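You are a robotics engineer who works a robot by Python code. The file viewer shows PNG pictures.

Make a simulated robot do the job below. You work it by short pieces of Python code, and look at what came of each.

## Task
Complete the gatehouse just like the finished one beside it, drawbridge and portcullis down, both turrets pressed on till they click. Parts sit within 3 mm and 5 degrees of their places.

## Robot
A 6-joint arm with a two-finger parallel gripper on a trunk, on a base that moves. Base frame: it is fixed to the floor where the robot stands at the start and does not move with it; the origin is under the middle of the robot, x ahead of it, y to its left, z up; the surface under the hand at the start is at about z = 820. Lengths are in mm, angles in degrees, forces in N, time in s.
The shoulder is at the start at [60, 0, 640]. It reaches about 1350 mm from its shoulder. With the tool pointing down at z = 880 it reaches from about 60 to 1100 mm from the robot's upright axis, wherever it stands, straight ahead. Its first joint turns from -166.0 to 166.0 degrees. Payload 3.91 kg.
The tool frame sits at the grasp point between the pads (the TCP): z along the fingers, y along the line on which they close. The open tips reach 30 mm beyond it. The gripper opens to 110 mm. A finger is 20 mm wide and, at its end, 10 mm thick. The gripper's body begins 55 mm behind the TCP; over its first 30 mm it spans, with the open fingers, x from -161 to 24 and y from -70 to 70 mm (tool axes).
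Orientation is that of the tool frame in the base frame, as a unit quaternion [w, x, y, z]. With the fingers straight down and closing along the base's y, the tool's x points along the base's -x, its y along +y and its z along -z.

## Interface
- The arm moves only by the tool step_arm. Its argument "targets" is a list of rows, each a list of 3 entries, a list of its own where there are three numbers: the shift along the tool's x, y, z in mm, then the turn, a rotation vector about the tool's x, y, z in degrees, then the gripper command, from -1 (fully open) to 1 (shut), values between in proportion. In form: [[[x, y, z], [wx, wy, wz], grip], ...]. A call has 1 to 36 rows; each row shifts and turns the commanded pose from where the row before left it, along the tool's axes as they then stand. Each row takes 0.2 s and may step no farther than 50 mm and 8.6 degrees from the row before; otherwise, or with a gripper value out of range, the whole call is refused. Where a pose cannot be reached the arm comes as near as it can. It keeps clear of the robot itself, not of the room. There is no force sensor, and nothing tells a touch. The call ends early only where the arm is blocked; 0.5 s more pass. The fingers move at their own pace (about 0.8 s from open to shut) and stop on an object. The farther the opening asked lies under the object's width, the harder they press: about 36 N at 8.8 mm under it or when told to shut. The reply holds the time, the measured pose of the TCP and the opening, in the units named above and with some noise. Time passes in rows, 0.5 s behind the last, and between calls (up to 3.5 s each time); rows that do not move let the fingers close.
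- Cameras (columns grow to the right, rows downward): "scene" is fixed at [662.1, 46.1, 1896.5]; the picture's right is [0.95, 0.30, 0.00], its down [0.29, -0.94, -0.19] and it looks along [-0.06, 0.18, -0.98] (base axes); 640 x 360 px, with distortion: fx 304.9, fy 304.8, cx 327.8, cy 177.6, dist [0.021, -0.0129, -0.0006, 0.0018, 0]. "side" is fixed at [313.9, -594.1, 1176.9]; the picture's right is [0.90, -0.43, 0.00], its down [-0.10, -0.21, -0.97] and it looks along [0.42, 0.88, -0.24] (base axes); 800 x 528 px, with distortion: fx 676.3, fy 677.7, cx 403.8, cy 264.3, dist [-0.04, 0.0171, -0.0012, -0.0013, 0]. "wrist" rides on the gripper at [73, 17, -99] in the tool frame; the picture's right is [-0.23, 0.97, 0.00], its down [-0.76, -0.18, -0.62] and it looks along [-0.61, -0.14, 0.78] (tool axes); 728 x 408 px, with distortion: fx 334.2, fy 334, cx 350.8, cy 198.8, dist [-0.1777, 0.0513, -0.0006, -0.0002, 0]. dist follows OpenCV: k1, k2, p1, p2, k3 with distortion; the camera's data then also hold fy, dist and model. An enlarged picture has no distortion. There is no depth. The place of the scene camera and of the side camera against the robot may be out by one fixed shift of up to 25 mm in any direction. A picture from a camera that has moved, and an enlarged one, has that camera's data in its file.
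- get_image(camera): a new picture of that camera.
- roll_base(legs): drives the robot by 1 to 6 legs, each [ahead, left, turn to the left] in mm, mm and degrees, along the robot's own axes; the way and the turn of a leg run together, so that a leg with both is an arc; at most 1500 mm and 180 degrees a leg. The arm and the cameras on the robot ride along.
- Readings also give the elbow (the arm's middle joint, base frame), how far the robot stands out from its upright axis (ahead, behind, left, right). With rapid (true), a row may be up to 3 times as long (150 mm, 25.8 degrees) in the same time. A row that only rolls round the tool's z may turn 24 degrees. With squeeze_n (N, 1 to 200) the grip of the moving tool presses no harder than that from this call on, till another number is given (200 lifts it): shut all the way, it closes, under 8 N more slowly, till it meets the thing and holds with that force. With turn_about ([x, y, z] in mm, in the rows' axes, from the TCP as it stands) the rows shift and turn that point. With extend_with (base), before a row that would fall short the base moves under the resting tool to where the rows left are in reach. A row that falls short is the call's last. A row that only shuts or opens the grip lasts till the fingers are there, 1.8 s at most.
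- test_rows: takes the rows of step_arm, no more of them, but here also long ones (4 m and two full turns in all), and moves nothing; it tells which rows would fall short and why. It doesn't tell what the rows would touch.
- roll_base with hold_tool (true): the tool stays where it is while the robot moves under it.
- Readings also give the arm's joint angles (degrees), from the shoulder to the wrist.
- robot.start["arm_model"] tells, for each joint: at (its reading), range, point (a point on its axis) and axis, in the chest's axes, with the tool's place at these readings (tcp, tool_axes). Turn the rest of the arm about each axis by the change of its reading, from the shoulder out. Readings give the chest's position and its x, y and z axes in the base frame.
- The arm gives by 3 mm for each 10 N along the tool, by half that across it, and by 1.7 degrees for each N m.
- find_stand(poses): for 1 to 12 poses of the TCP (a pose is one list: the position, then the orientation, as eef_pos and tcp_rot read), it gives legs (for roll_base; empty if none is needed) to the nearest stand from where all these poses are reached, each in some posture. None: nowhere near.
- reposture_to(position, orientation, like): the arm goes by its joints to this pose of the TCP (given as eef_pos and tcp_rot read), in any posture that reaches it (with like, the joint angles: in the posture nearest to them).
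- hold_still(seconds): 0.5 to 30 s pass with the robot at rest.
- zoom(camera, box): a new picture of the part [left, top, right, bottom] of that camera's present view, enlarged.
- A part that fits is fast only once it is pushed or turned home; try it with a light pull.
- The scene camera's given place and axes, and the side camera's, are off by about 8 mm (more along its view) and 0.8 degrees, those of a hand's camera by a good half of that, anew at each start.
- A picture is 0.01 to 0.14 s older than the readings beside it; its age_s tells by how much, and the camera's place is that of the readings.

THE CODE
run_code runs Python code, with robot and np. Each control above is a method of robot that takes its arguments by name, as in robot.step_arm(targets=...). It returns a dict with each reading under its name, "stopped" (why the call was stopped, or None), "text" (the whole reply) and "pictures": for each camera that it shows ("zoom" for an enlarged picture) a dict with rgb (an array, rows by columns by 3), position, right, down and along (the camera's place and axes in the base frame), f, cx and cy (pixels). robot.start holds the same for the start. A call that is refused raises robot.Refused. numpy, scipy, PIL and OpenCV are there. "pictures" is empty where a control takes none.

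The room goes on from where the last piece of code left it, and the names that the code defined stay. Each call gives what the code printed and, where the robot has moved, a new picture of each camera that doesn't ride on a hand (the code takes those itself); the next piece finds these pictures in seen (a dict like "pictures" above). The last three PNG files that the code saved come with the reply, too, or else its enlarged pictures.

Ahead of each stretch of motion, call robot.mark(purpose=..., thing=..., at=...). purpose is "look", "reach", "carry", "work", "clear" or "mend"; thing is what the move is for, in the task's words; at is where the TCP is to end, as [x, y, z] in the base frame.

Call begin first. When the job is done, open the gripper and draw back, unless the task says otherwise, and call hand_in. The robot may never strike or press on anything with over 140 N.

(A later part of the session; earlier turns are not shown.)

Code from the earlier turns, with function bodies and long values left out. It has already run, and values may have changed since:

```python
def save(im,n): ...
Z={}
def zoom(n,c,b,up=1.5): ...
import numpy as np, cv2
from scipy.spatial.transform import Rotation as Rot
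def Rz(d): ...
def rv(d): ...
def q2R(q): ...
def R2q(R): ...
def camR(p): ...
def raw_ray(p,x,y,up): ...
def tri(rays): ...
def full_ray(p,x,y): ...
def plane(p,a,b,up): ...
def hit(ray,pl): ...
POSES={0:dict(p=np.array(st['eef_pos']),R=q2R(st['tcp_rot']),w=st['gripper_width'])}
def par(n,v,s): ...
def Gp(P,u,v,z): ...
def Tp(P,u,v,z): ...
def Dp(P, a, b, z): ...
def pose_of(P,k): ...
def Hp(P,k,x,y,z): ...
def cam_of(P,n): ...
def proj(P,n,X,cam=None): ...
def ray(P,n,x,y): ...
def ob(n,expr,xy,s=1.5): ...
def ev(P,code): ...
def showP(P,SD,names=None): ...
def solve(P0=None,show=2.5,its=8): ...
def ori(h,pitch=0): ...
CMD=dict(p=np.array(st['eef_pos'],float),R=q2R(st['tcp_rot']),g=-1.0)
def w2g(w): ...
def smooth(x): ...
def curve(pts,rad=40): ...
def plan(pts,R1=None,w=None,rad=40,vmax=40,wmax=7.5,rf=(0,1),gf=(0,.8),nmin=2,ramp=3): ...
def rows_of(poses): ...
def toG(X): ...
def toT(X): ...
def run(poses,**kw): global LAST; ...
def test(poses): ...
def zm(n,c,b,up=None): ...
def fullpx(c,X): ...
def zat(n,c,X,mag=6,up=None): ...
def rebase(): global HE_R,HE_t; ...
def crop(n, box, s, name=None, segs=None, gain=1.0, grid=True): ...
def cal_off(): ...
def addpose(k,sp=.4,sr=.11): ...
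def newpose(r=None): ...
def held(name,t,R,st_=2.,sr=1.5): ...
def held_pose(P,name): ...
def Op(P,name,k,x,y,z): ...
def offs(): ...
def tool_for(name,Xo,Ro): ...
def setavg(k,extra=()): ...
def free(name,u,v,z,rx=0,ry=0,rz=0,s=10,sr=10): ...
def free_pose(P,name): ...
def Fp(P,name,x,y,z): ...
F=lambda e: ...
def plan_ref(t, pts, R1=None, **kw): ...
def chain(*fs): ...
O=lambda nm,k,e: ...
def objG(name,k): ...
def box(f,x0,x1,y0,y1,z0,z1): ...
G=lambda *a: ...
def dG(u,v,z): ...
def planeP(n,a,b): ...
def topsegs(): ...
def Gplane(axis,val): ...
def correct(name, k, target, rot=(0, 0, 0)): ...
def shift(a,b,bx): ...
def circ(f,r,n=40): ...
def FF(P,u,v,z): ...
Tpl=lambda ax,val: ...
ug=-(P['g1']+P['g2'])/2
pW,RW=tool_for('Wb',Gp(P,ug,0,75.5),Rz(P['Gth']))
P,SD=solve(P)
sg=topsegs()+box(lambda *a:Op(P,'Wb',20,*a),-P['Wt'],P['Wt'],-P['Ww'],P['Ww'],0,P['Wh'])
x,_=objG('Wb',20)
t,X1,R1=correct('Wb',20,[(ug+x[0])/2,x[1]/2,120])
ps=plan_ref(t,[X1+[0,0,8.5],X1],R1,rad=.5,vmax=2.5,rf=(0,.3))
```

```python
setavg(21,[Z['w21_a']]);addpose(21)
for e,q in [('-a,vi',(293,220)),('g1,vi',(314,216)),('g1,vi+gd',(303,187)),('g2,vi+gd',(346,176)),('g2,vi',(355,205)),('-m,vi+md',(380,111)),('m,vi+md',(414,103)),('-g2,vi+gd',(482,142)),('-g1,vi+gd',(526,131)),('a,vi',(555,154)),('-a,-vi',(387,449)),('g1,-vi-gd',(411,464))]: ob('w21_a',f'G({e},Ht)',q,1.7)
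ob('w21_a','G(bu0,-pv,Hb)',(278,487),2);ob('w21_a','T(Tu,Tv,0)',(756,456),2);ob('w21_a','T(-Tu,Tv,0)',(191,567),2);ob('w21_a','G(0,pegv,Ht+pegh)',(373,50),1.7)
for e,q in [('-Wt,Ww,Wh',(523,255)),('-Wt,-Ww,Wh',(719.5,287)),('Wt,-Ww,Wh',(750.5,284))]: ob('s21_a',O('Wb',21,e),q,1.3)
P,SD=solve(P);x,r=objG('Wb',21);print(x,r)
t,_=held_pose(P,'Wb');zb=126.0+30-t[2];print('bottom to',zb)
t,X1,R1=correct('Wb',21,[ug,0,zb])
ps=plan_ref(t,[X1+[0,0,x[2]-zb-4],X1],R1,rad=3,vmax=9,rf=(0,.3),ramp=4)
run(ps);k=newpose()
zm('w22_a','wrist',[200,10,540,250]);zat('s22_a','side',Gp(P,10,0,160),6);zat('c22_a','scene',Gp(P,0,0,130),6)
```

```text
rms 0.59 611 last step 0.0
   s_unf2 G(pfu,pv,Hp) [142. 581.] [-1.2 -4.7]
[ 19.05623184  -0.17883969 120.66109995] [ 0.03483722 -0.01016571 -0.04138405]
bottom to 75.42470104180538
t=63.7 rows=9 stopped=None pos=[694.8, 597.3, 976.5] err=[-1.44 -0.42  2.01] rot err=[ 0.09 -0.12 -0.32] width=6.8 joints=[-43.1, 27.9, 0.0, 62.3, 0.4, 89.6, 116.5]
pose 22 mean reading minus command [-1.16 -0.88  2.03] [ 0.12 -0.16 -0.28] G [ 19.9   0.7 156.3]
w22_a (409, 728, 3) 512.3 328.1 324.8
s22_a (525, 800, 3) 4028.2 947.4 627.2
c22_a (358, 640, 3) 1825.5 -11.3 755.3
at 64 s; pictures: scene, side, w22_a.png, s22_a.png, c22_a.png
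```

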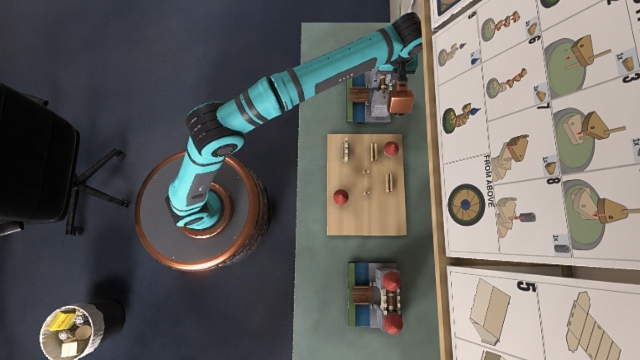

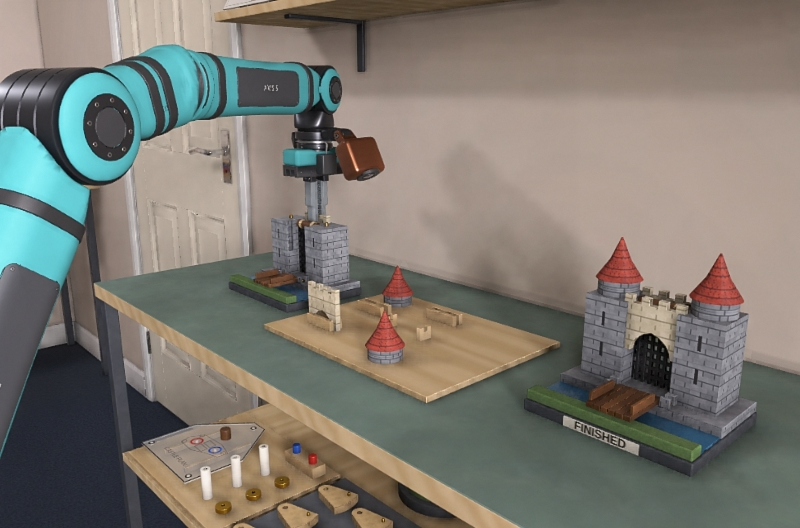

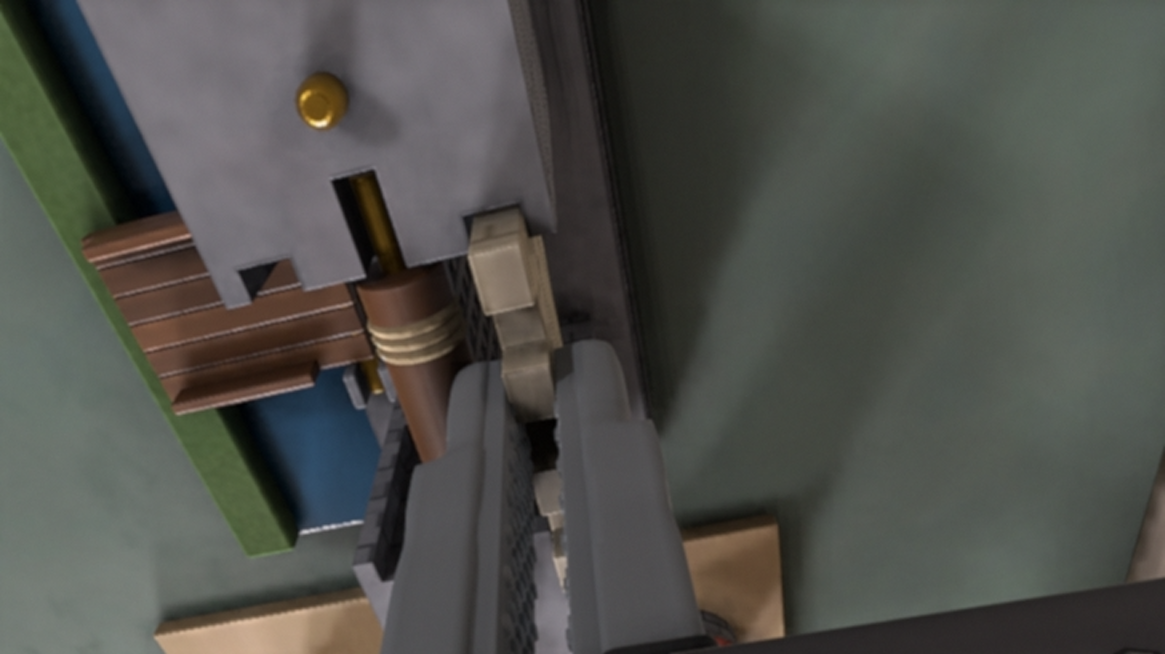

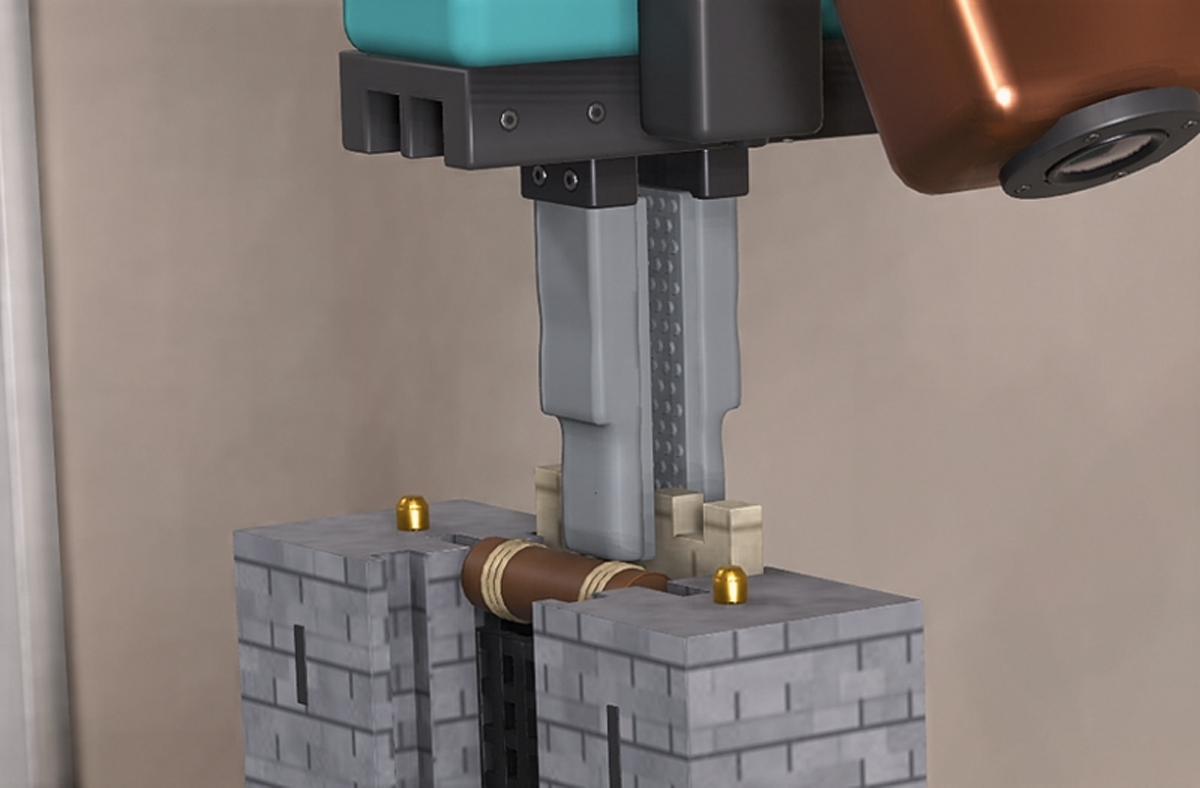

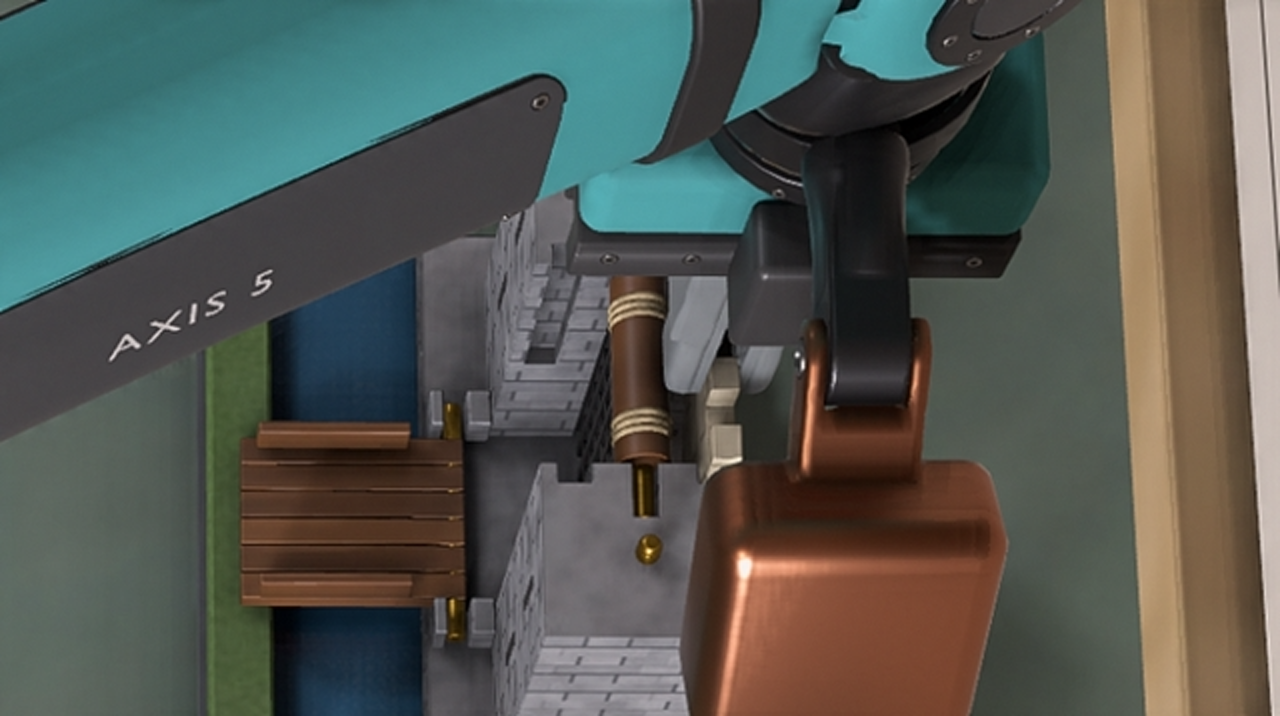

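```python
robot.mark(purpose='clear',thing='back arch wall',at=(CMD['p']+[0,0,25]).round(1).tolist())
run([(CMD['p'],CMD['R'],w2g(11.5))]);k=newpose()
zat('s23_a','side',Gp(P,10,0,160),6)
sg=topsegs()+box(lambda *a:Gp(P,*a),ug-P['Wt'],ug+P['Wt'],-P['Ww'],P['Ww'],P['Ht'],P['gz']+P['Wh'])
crop('s23_a',(450,440,810,640),3,'k2',segs=sg,gain=1.1)
```

```text
t=64.5 rows=1 stopped=None pos=[695.1, 597.8, 976.5] err=[-1.14  0.08  2.01] rot err=[ 0.07  0.04 -0.07] width=12.0 joints=[-43.2, 28.1, 0.0, 62.1, 0.4, 89.8, 116.5]
pose 23 mean reading minus command [-0.99  0.02  1.85] [ 0.   -0.06 -0.11] G [ 20.4   1.5 156.1]
s23_a (525, 800, 3) 4028.2 947.4 627.2
at 65 s; pictures: scene, side, s23_a.png, k2.png
```

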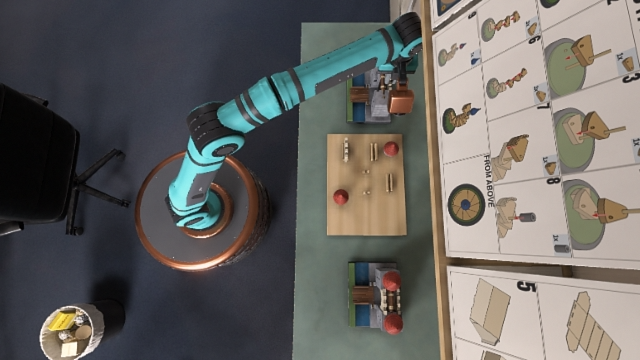

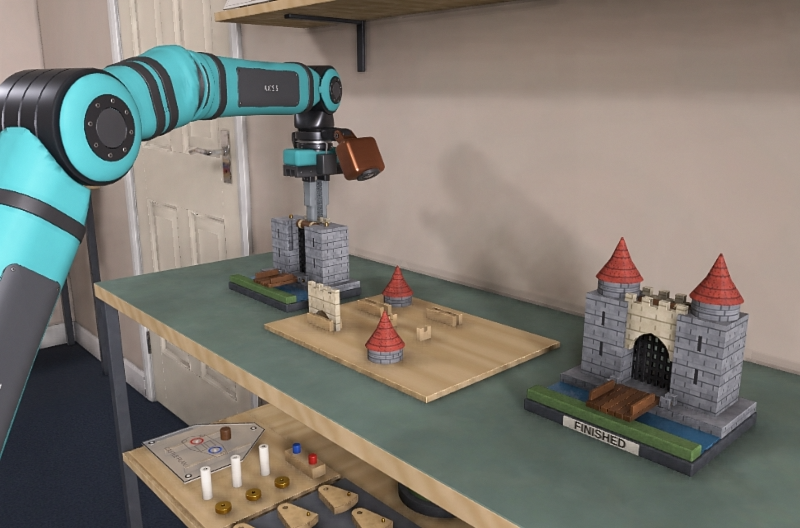

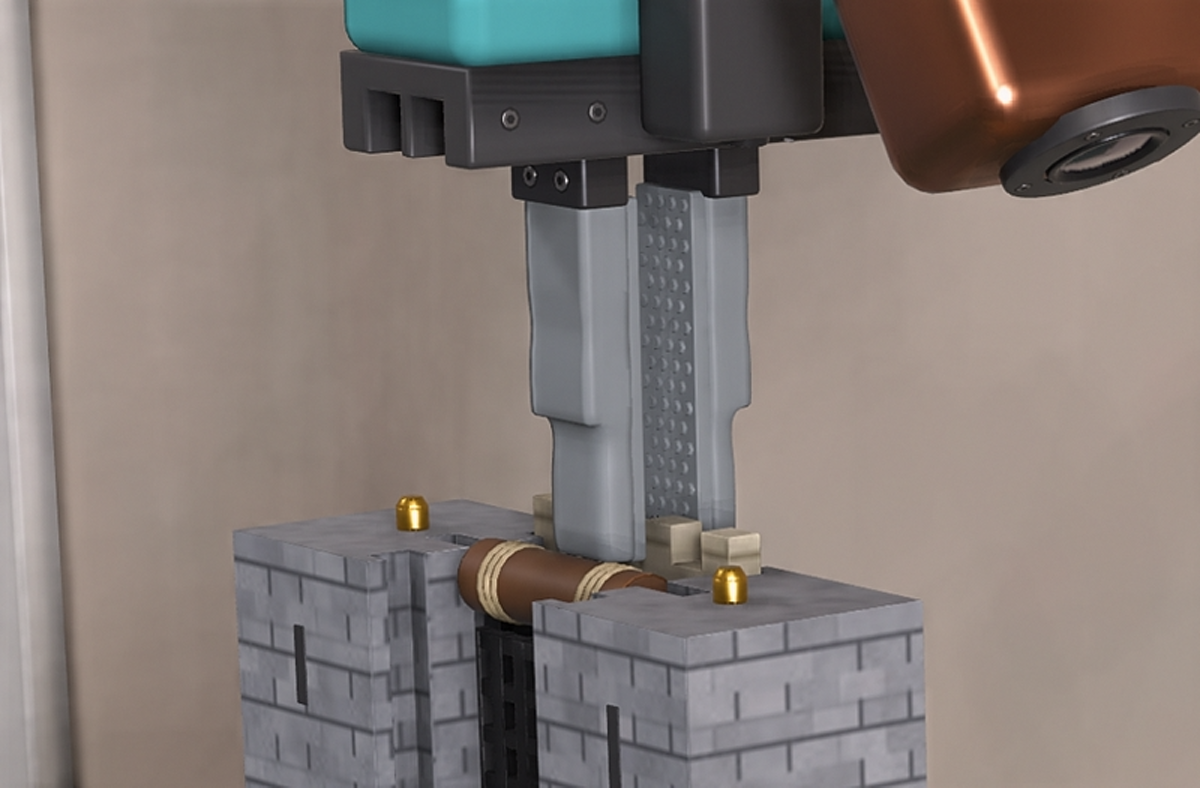

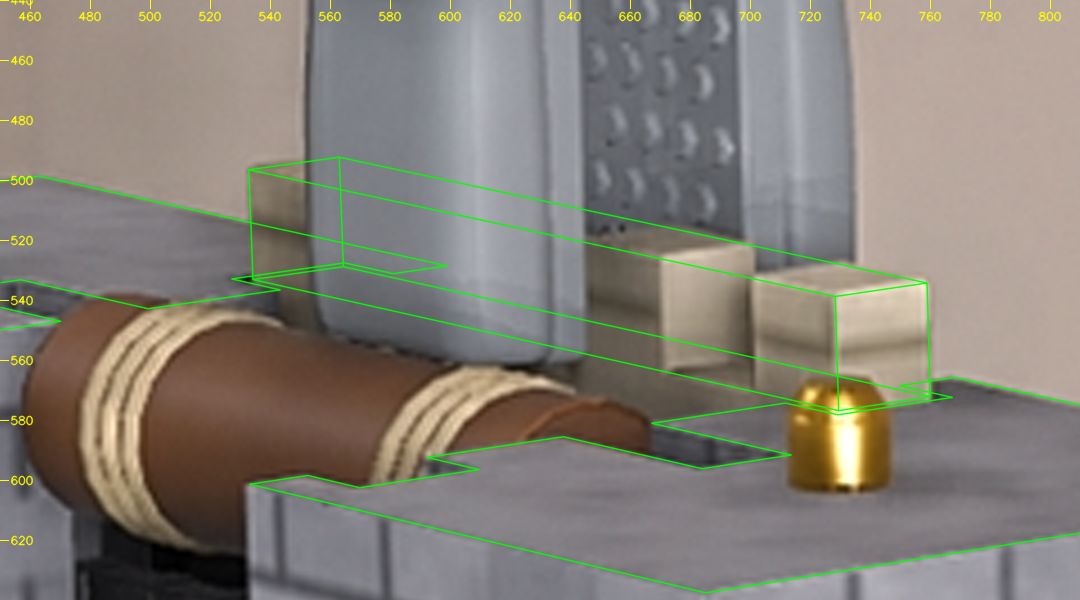

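```python
gW=Tp(P,P['WAu'],P['WAv'],P['Wh']-13+30)
op=np.array([-1.3,-1.4,1.9]);oR=rv([.05,0,-.1])
a1=CMD['p']+[0,0,28];a2=Gp(P,-60,-125,180)-op;a4=gW-op;a3=a4+[0,0,62]
ps=plan([a1,a2,a3,a4],oR.T@ori(P['Tth']+90),w=26,rad=[14,40,35],vmax=32,ramp=5,gf=(.12,.6))
print(np.array([np.r_[toG(p+op+R@[0,0,30]),55*(1-g)] for p,R,g in ps]).round())
robot.mark(purpose='reach',thing='front arch wall',at=gW.round(1).tolist())
run(ps);k=newpose()
zm('w24_a','wrist',[200,10,540,250]);zat('s24_a','side',gW+[0,0,0],5);zat('c24_a','scene',Gp(P,0,0,100),6)
```

```text
[[  19.    0.  130.   12.]
 [  19.    0.  140.   12.]
 [  15.   -6.  153.   12.]
 [   4.  -24.  153.   13.]
 [ -11.  -47.  153.   15.]
 [ -26.  -72.  152.   18.]
 [ -42.  -97.  151.   20.]
 [ -58. -121.  148.   23.]
 [ -74. -145.  143.   26.]
 [ -90. -168.  135.   26.]
 [-106. -191.  127.   26.]
 [-118. -207.  109.   26.]
 [-121. -212.   88.   26.]
 [-121. -212.   72.   26.]
 [-121. -212.   62.   26.]
 [-121. -212.   58.   26.]]
t=68.3 rows=16 stopped=None pos=[620.2, 352.6, 907.6] err=[-2.44 -1.79  1.04] rot err=[ 0.12  0.09 -0.39] width=25.5 joints=[-32.2, 7.2, 0.0, 98.8, 0.1, 73.7, 105.5]
pose 24 mean reading minus command [-1.8  -1.76  0.44] [ 0.17  0.03 -0.36] G [-121.3 -211.9   86.8]
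w24_a (409, 728, 3) 512.3 328.1 324.8
s24_a (525, 800, 3) 3376.6 804.1 211.2
c24_a (358, 640, 3) 1825.5 -5.4 731.5
at 68 s; pictures: scene, side, w24_a.png, s24_a.png, c24_a.png
```

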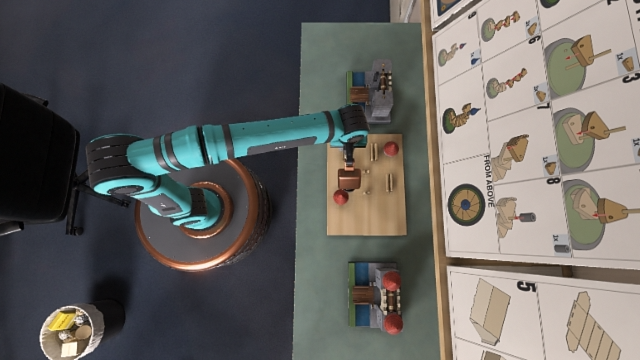

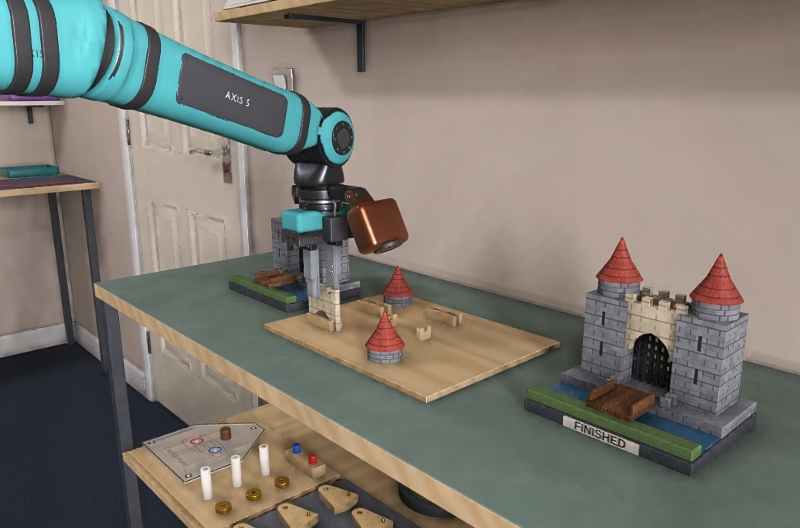

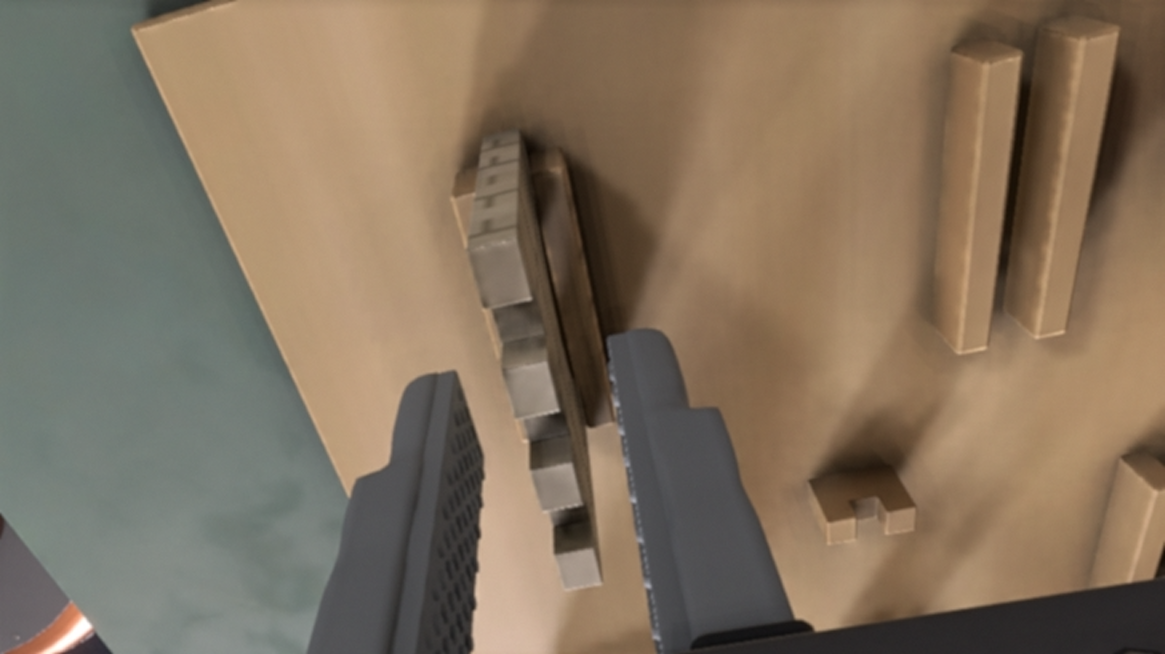

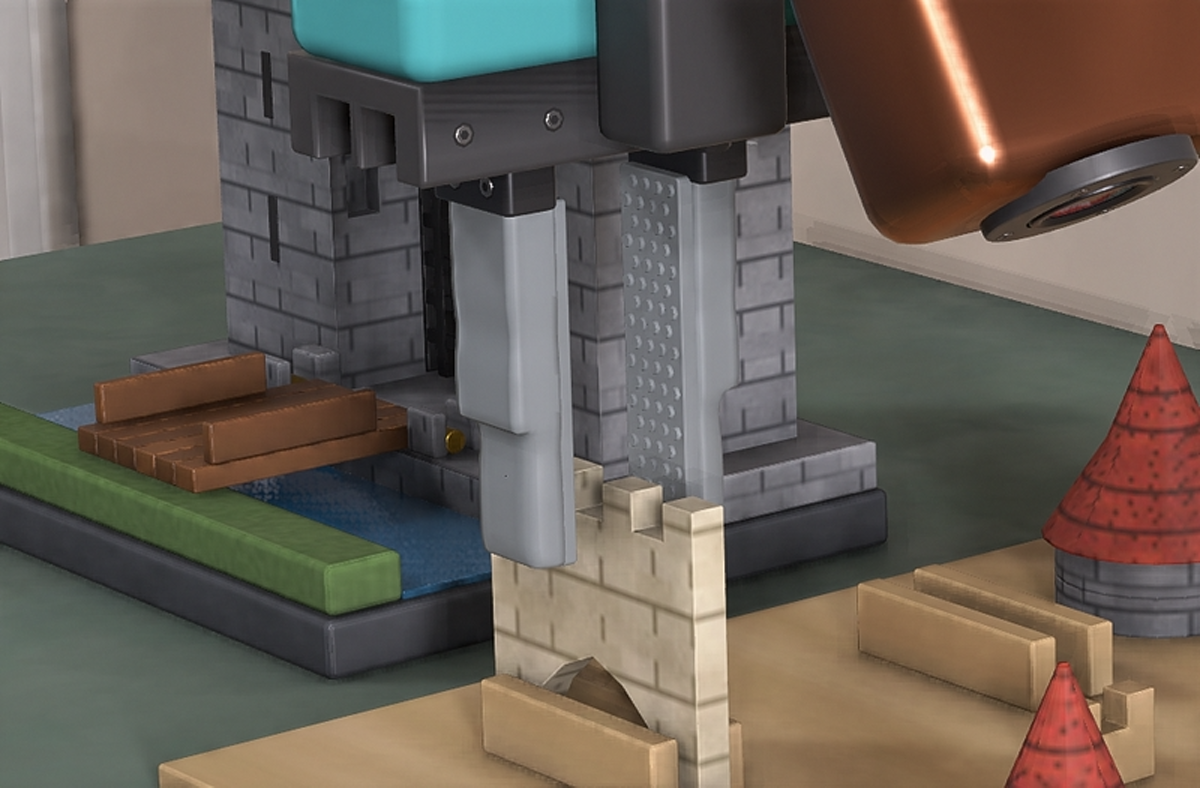

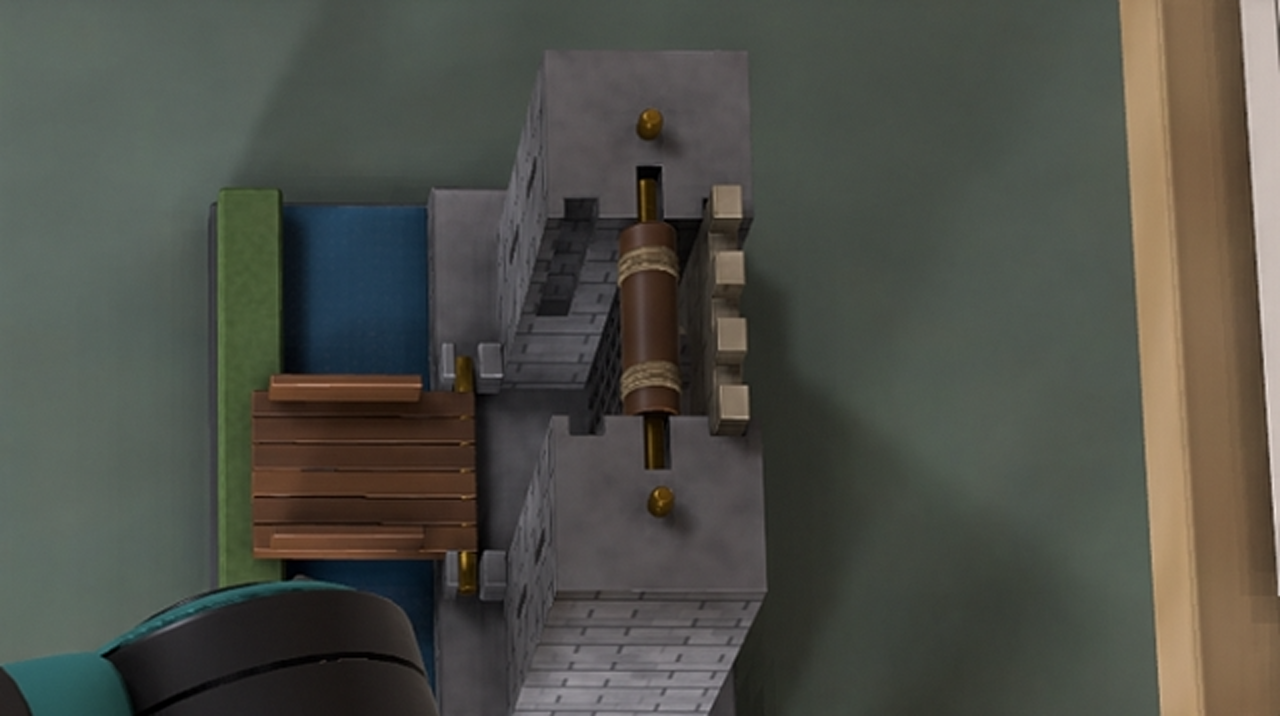

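```python
setavg(24,[Z['w24_a']]);addpose(24)
for e,q in [('T(WAu-Wt,WAv+Ww,Wh)',(467,251)),('T(WAu+Wt,WAv+Ww,Wh)',(517,240)),('T(WAu-Wt,WAv+Ww*5/7,Wh)',(483,309)),('T(WAu+Wt,WAv+Ww*5/7,Wh)',(532,299)),('T(WAu-Wt,WAv-Ww,Wh)',(564,590)),('T(WAu+Wt,WAv-Ww,Wh)',(602,584)),('T(WAu-Wt,WAv+Ww,0)',(483,137)),('T(WAu+Wt,WAv+Ww,0)',(519,129)),('T(-Tu,Tv,0)',(132,29)),('T(Lu+Cu,Lv+Cv2,Ch)',(914,530)),('T(Lu-Cu,Lv+Cv2,Ch)',(828,545)),('H(24,fx,-w24,fz)',(456,371)),('H(24,fx,w24,fz)',(607,336))]: ob('w24_a',e,q,1.7)
ob('s24_a','H(24,-sx,-sy2,sz)',(463,133));ob('s24_a','H(24,-sx,-sy1,sz)',(554,119))
P,SD=solve(P)
p,R=pose_of(P,24);e=np.array([P['WAu'],P['WAv'],P['Wh']+17])-toT(p);dR=ori(P['Tth']+90)@R.T;print(e,np.degrees(Rot.from_matrix(dR).as_rotvec()))
if np.abs(e[:2]).max()>.8:
    p1=CMD['p']+Rz(P['Tth'])@(e*[.8,.6,.6]);run([(p1,CMD['R'],w2g(22)),(p1,CMD['R'],w2g(17)),(p1,CMD['R'],1.0)])
else: run([(CMD['p'],CMD['R'],1.0)])
k=newpose()
zm('w25_a','wrist',[200,10,540,250]);zat('s25_a','side',gW+[0,0,0],5)
```

```text
rms 0.59 626 last step 0.0
   s_unf2 G(pfu,pv,Hp) [142. 581.] [-1.3 -4.7]
[ 0.04521282 -0.00855152  0.64230109] [-0.14602889 -0.03279488  0.26534119]
t=68.9 rows=1 stopped=None pos=[621.7, 353.7, 907.8] err=[-0.94 -0.69  1.24] rot err=[ 0.12  0.09 -0.39] width=6.9 joints=[-32.3, 7.3, 0.0, 98.8, 0.1, 73.7, 105.5]
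pose 25 mean reading minus command [-0.83 -0.71  1.19] [ 0.17  0.05 -0.39] G [-120.1 -211.1   87.6]
w25_a (409, 728, 3) 512.3 328.1 324.8
s25_a (525, 800, 3) 3376.6 804.1 211.2
at 69 s; pictures: scene, side, w25_a.png, s25_a.png
```

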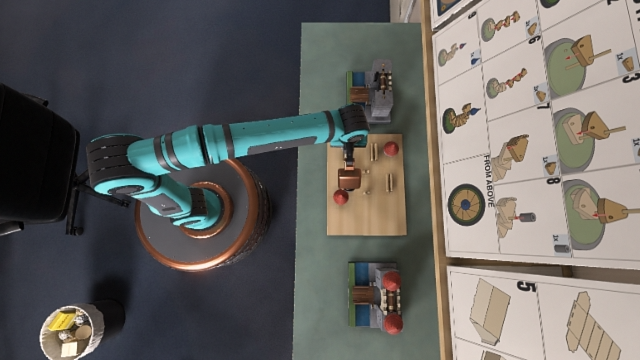

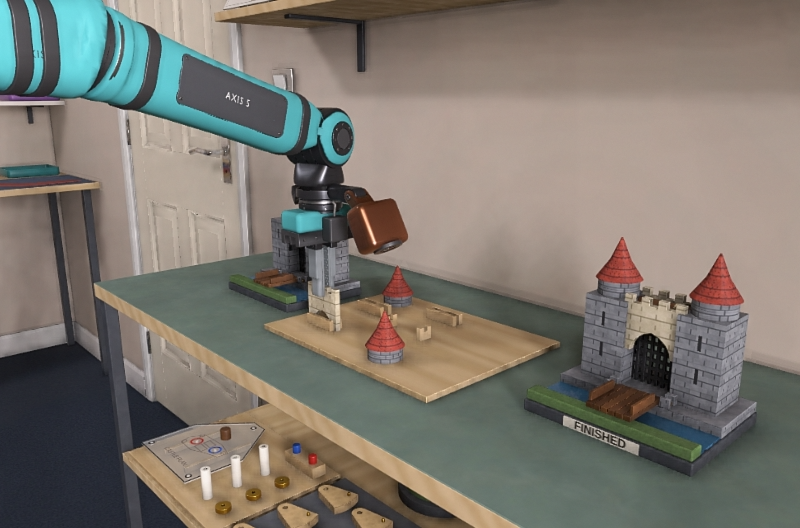

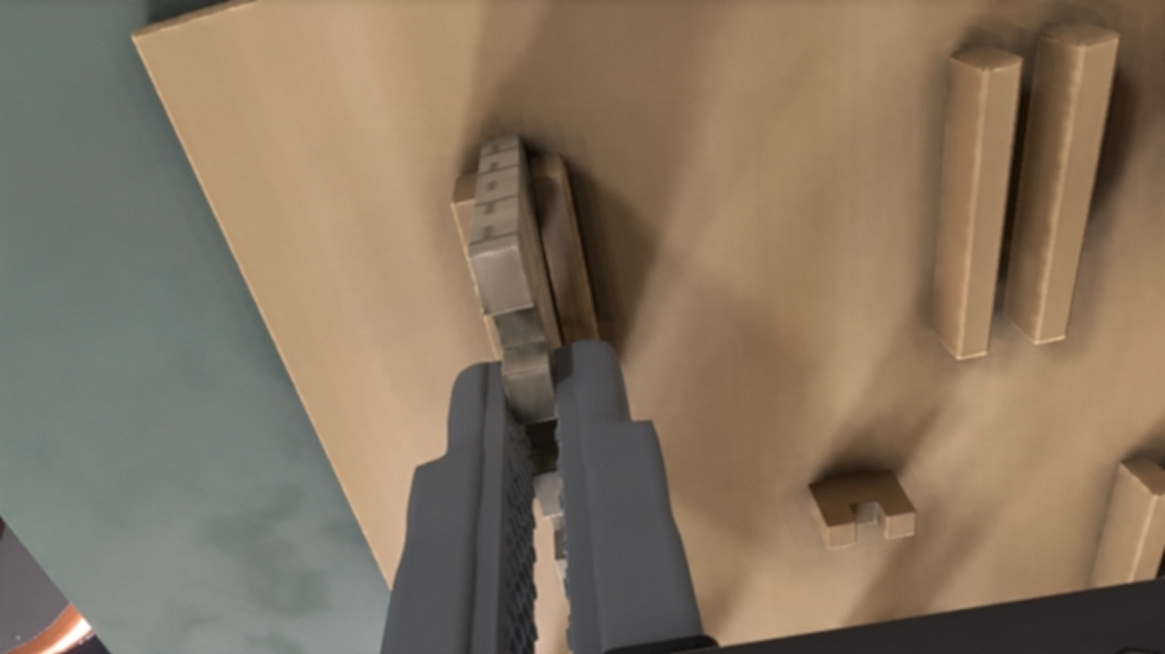

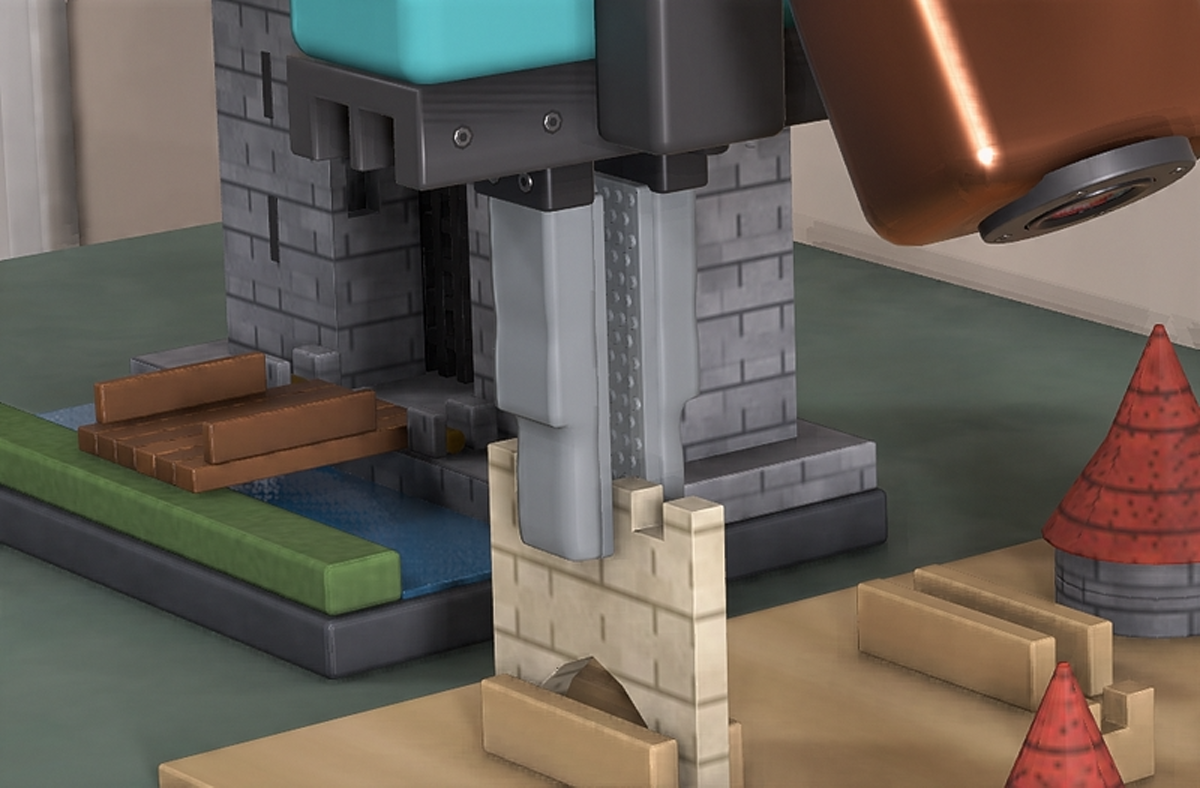

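```python
setavg(25,[Z['w25_a']]);addpose(25)
p_,R_=POSES[25]['p'],POSES[25]['R']
held('Wa',R_.T@(Tp(P,P['WAu'],P['WAv'],0)-p_),R_.T@Rz(P['Tth']),1.5,.5)
for e,q in [('-Wt,Ww,Wh',(468,257)),('Wt,Ww,Wh',(518,246)),('-Wt,Ww*5/7,Wh',(484,316)),('Wt,Ww*5/7,Wh',(533,306)),('-Wt,Ww,0',(482,143)),('Wt,Ww,0',(518,135))]: ob('w25_a',O('Wa',25,e),q,1.7)
for e,q in [('T(-Tu,Tv,0)',(132,36)),('T(Lu+Cu,Lv+Cv2,Ch)',(914,534)),('T(Lu-Cu,Lv+Cv2,Ch)',(828,549))]: ob('w25_a',e,q,1.7)
for e,q in [('-Wt,Ww,Wh',(488,444)),('-Wt,-Ww,Wh',(692,513)),('Wt,-Ww,Wh',(723,505))]: ob('s25_a',O('Wa',25,e),q,1.5)
ob('s25_a','H(25,-sx,-sy2,sz)',(462,136));ob('s25_a','H(25,-sx,-sy1,sz)',(552,121))
P,SD=solve(P);print(held_pose(P,'Wa')[0],objG('Wa',25))
t,Rh=held_pose(P,'Wa');pW,RW=tool_for('Wa',Gp(P,-ug,0,76),Rz(P['Gth']))
op=np.array([-1.1,-.6,1.5]);oR=rv([0,-.15,-.2])
s0=CMD['p']+CMD['R']@t
ps=plan_ref(t,[s0+[0,0,115],Gp(P,-45,-90,141)-op,Gp(P,-ug,0,141)-op,Gp(P,-ug,0,130)-op],oR.T@RW,rad=[50,40,10],vmax=26,rf=(.2,.8),ramp=5)
print(np.array([toG(p+op+R@t) for p,R,g in ps]).round(1))
robot.mark(purpose='carry',thing='front arch wall',at=pW.round(1).tolist())
run(ps);k=newpose()
zm('w26_a','wrist',[200,10,540,250]);zat('s26_a','side',Gp(P,-10,0,160),6);zat('c26_a','scene',Gp(P,0,0,130),6)
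```

```text
rms 0.59 640 last step 0.0
   s_unf2 G(pfu,pv,Hp) [142. 581.] [-1.3 -4.7]
[-1.1328213  -0.47876274 79.85994479] (array([-120.94785551, -211.57579685,    7.40865932]), array([-0.01596809,  0.39984836,  0.28424606]))
[[-1.208e+02 -2.121e+02  1.170e+01]
 [-1.208e+02 -2.121e+02  2.040e+01]
 [-1.208e+02 -2.121e+02  3.430e+01]
 [-1.208e+02 -2.121e+02  5.320e+01]
 [-1.207e+02 -2.120e+02  7.740e+01]
 [-1.177e+02 -2.072e+02  1.022e+02]
 [-1.087e+02 -1.927e+02  1.208e+02]
 [-9.600e+01 -1.721e+02  1.289e+02]
 [-8.250e+01 -1.505e+02  1.321e+02]
 [-6.910e+01 -1.289e+02  1.353e+02]
 [-5.630e+01 -1.069e+02  1.382e+02]
 [-4.530e+01 -8.370e+01  1.401e+02]
 [-3.650e+01 -5.970e+01  1.409e+02]
 [-2.980e+01 -3.650e+01  1.410e+02]
 [-2.460e+01 -1.820e+01  1.410e+02]
 [-2.090e+01 -5.000e+00  1.402e+02]
 [-1.950e+01 -2.000e-01  1.336e+02]
 [-1.950e+01 -0.000e+00  1.300e+02]]
t=72.9 rows=18 stopped=None pos=[656.7, 585.6, 1029.2] err=[-1.81 -0.59  0.72] rot err=[ 0.19  0.09 -0.31] width=6.9 joints=[-44.5, 24.1, 0.0, 62.7, 0.1, 92.5, 118.3]
pose 26 mean reading minus command [-2.26 -0.89  0.67] [ 0.19  0.03 -0.33] G [-20.6   0.8 209. ]
w26_a (409, 728, 3) 512.3 328.1 324.8
s26_a (525, 800, 3) 4028.2 1001.0 621.3
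c26_a (358, 640, 3) 1825.5 -11.3 755.3
at 73 s; pictures: scene, side, w26_a.png, s26_a.png, c26_a.png
```

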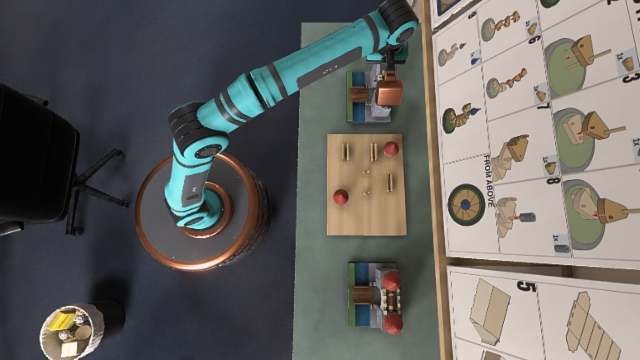

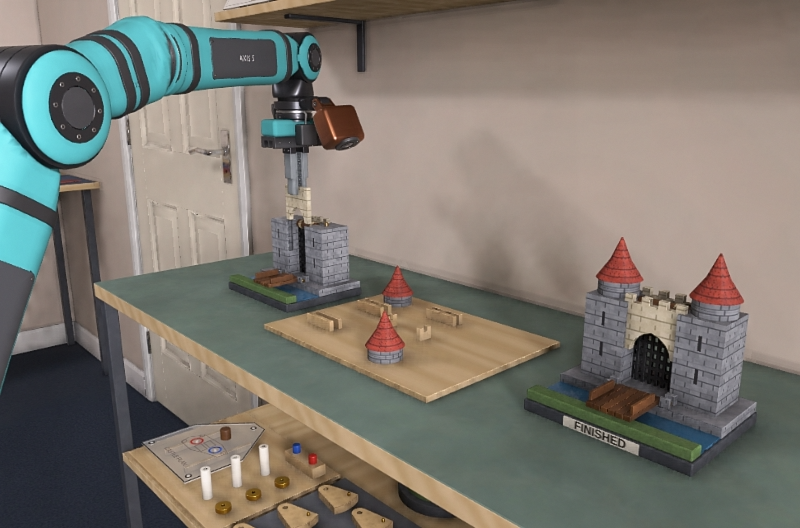

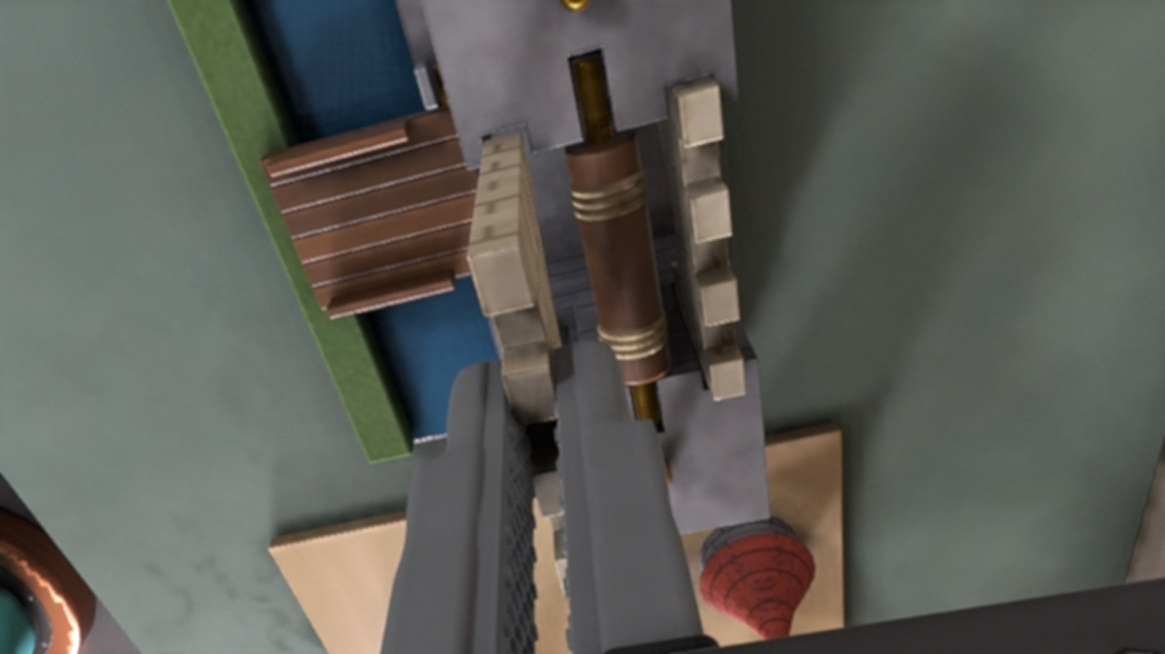

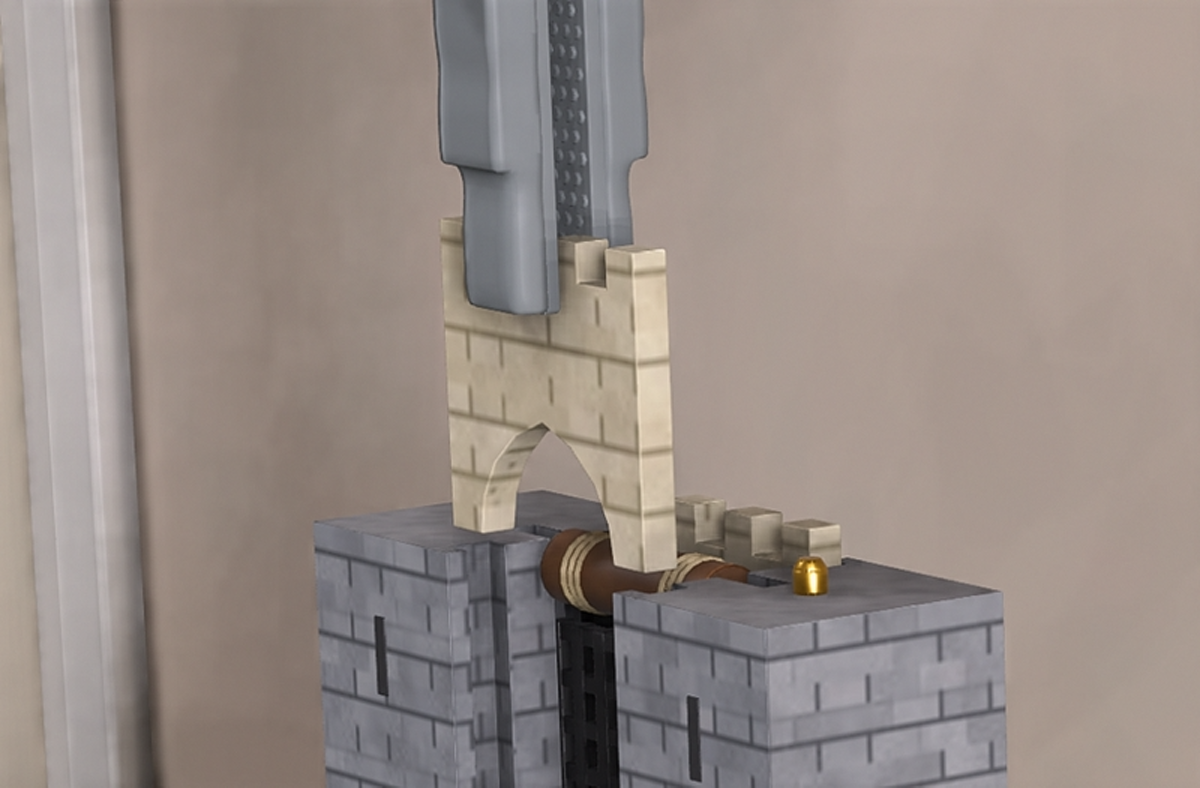

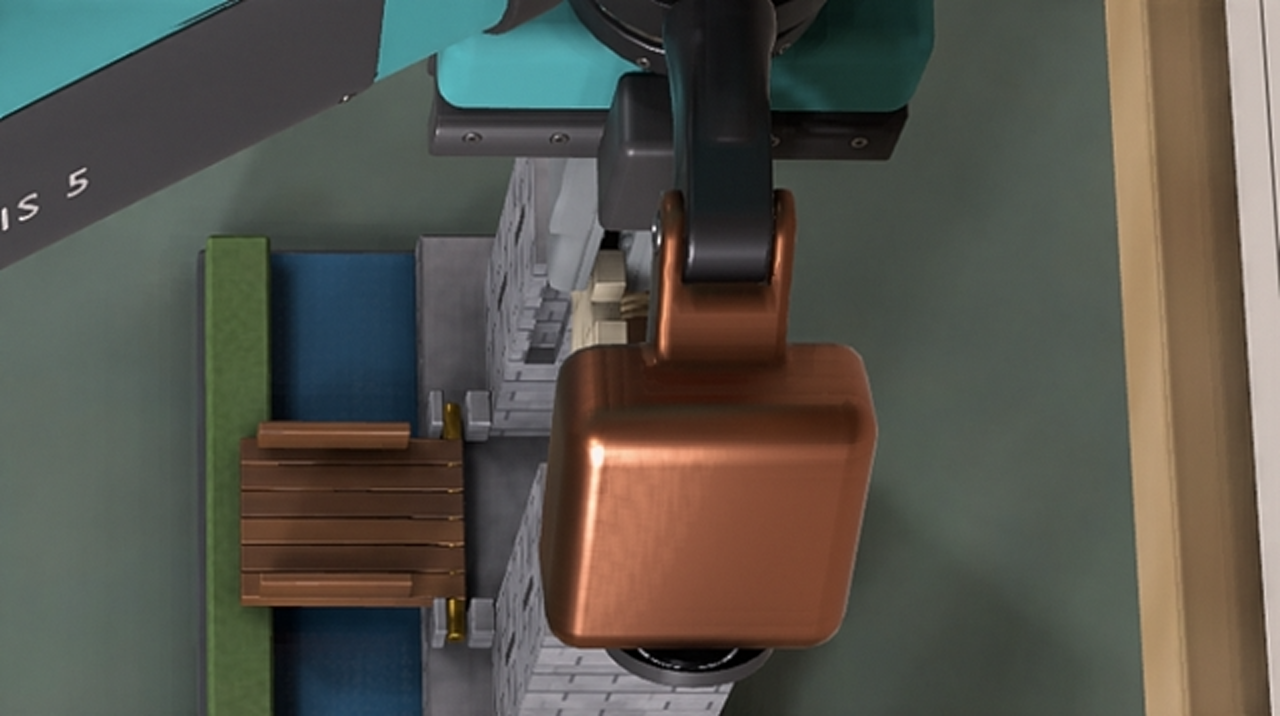

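```python
setavg(26,[Z['w26_a']]);addpose(26)
for e,q in [('-a,vi',(468,170)),('g1,vi+gd',(482,137)),('g2,vi+gd',(526,125)),('g2,vi',(532,154)),('-m,vi+md',(569,57)),('m,vi+md',(602,49)),('-g2,vi+gd',(666,88)),('a,vi',(738,96)),('a,-vi',(758,358)),('a,-vo',(770,519)),('m,-vi-md',(664,431))]: ob('w26_a',f'G({e},Ht)',q,1.7)
ob('w26_a','G(bu0,-pv,Hb)',(370,463),2);ob('w26_a','T(Tu,Tv,0)',(841,428),2);ob('w26_a','T(-Tu,Tv,0)',(269,548),2)
for e,q in [('-Wt,Ww,Wh',(468,258)),('Wt,Ww,Wh',(518,246)),('-Wt,Ww*5/7,Wh',(484,317)),('Wt,Ww*5/7,Wh',(533,306)),('-Wt,Ww,0',(484,142)),('Wt,Ww,0',(520,133))]: ob('w26_a',O('Wa',26,e),q,1.7)
for e,q in [('-Wt,Ww,Wh',(441,219)),('-Wt,-Ww,Wh',(634,253)),('Wt,-Ww,Wh',(665,250)),('Wt,-Ww,0',(677,568)),('-Wt,-Ww,0',(645,573)),('-Wt,Ww,0',(454,525))]: ob('s26_a',O('Wa',26,e),q,1.3)
for e,q in [('-a,vo',(314,522)),('-a,-vi',(614,593)),('a,-vo',(1002,591)),('-a,-vo',(766,628))]: ob('s26_a',f'G({e},Ht)',q,1.5)
for y,q in [('-sy2',(472,137)),('-sy1',(559,138)),('sy2',(858,143))]: ob('c26_a',f'H(26,-sx,{y},sz)',q,1.5)
P,SD=solve(P);print(objG('Wa',26),ug)
sg=topsegs()+box(lambda *a:Op(P,'Wa',26,*a),-P['Wt'],P['Wt'],-P['Ww'],P['Ww'],0,P['Wh'])
crop('w26_a',(440,100,600,320),4,'k1',segs=sg,gain=1.3);crop('s26_a',(430,470,740,620),4,'k2',segs=sg,gain=1.1)
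print([toG(Op(P,'Wa',26,0,s*P['Ww'],0)).round(2) for s in(1,-1)]);offs()
```

```text
rms 0.59 673 last step 0.0
   s_unf2 G(pfu,pv,Hp) [142. 581.] [-1.2 -4.8]
(array([-20.04226982,   0.71144845, 129.54460194]), array([ 0.30607759, -0.11920147, -0.22390501])) 19.481549196150482
[array([-19.91,  35.65, 129.73]), array([-20.18, -34.23, 129.36])]
1 [-1.68 -0.12  0.29] [-0.08  0.15 -0.07]
2 [-0.63 -1.46  1.51] [-0.04  0.23 -0.27]
3 [-2.32 -1.67 -0.61] [-0.11 -0.13 -0.14]
4 [-1.07 -1.22  1.97] [0.19 0.23 0.02]
5 [-0.66 -0.89  4.39] [ 0.11  0.13 -0.05]
6 [-1.05 -0.45  1.4 ] [-0.25  0.13 -0.16]
8 [-1.68 -2.19  0.7 ] [-0.23  0.01  0.01]
9 [-2.3  -2.21  0.93] [ 0.12  0.18 -0.05]
10 [-1.47  0.07  1.68] [ 0.01 -0.06  0.12]
11 [-1.66 -1.6   2.94] [-0.01  0.07 -0.02]
12 [-1.   -1.7   1.75] [-0.07  0.26 -0.19]
13 [-1.02 -1.84  1.87] [-0.03 -0.04 -0.3 ]
14 [-2.98 -3.73  1.77] [-0.1   0.21 -0.47]
15 [-2.78 -2.18  1.93] [-0.07 -0.1  -0.33]
16 [-1.87 -1.52  2.17] [-0.06 -0.03  0.03]
17 [-1.21 -1.94  2.68] [-0.12  0.01 -0.27]
18 [-0.   -1.35  2.24] [ 0.08  0.17 -0.07]
19 [-1.12 -0.67  2.  ] [ 0.12 -0.22  0.08]
20 [-0.96 -0.09  1.03] [-0.04 -0.15 -0.22]
21 [-1.6  -0.87  1.71] [ 0.02 -0.17 -0.27]
24 [-1.36 -1.44  1.21] [ 0.19  0.03 -0.36]
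25 [-1.33 -0.43  0.81] [ 0.23  0.05 -0.41]
26 [-2.09 -0.53  0.97] [ 0.19  0.   -0.42]
at 73 s; pictures: k1.png, k2.png
```

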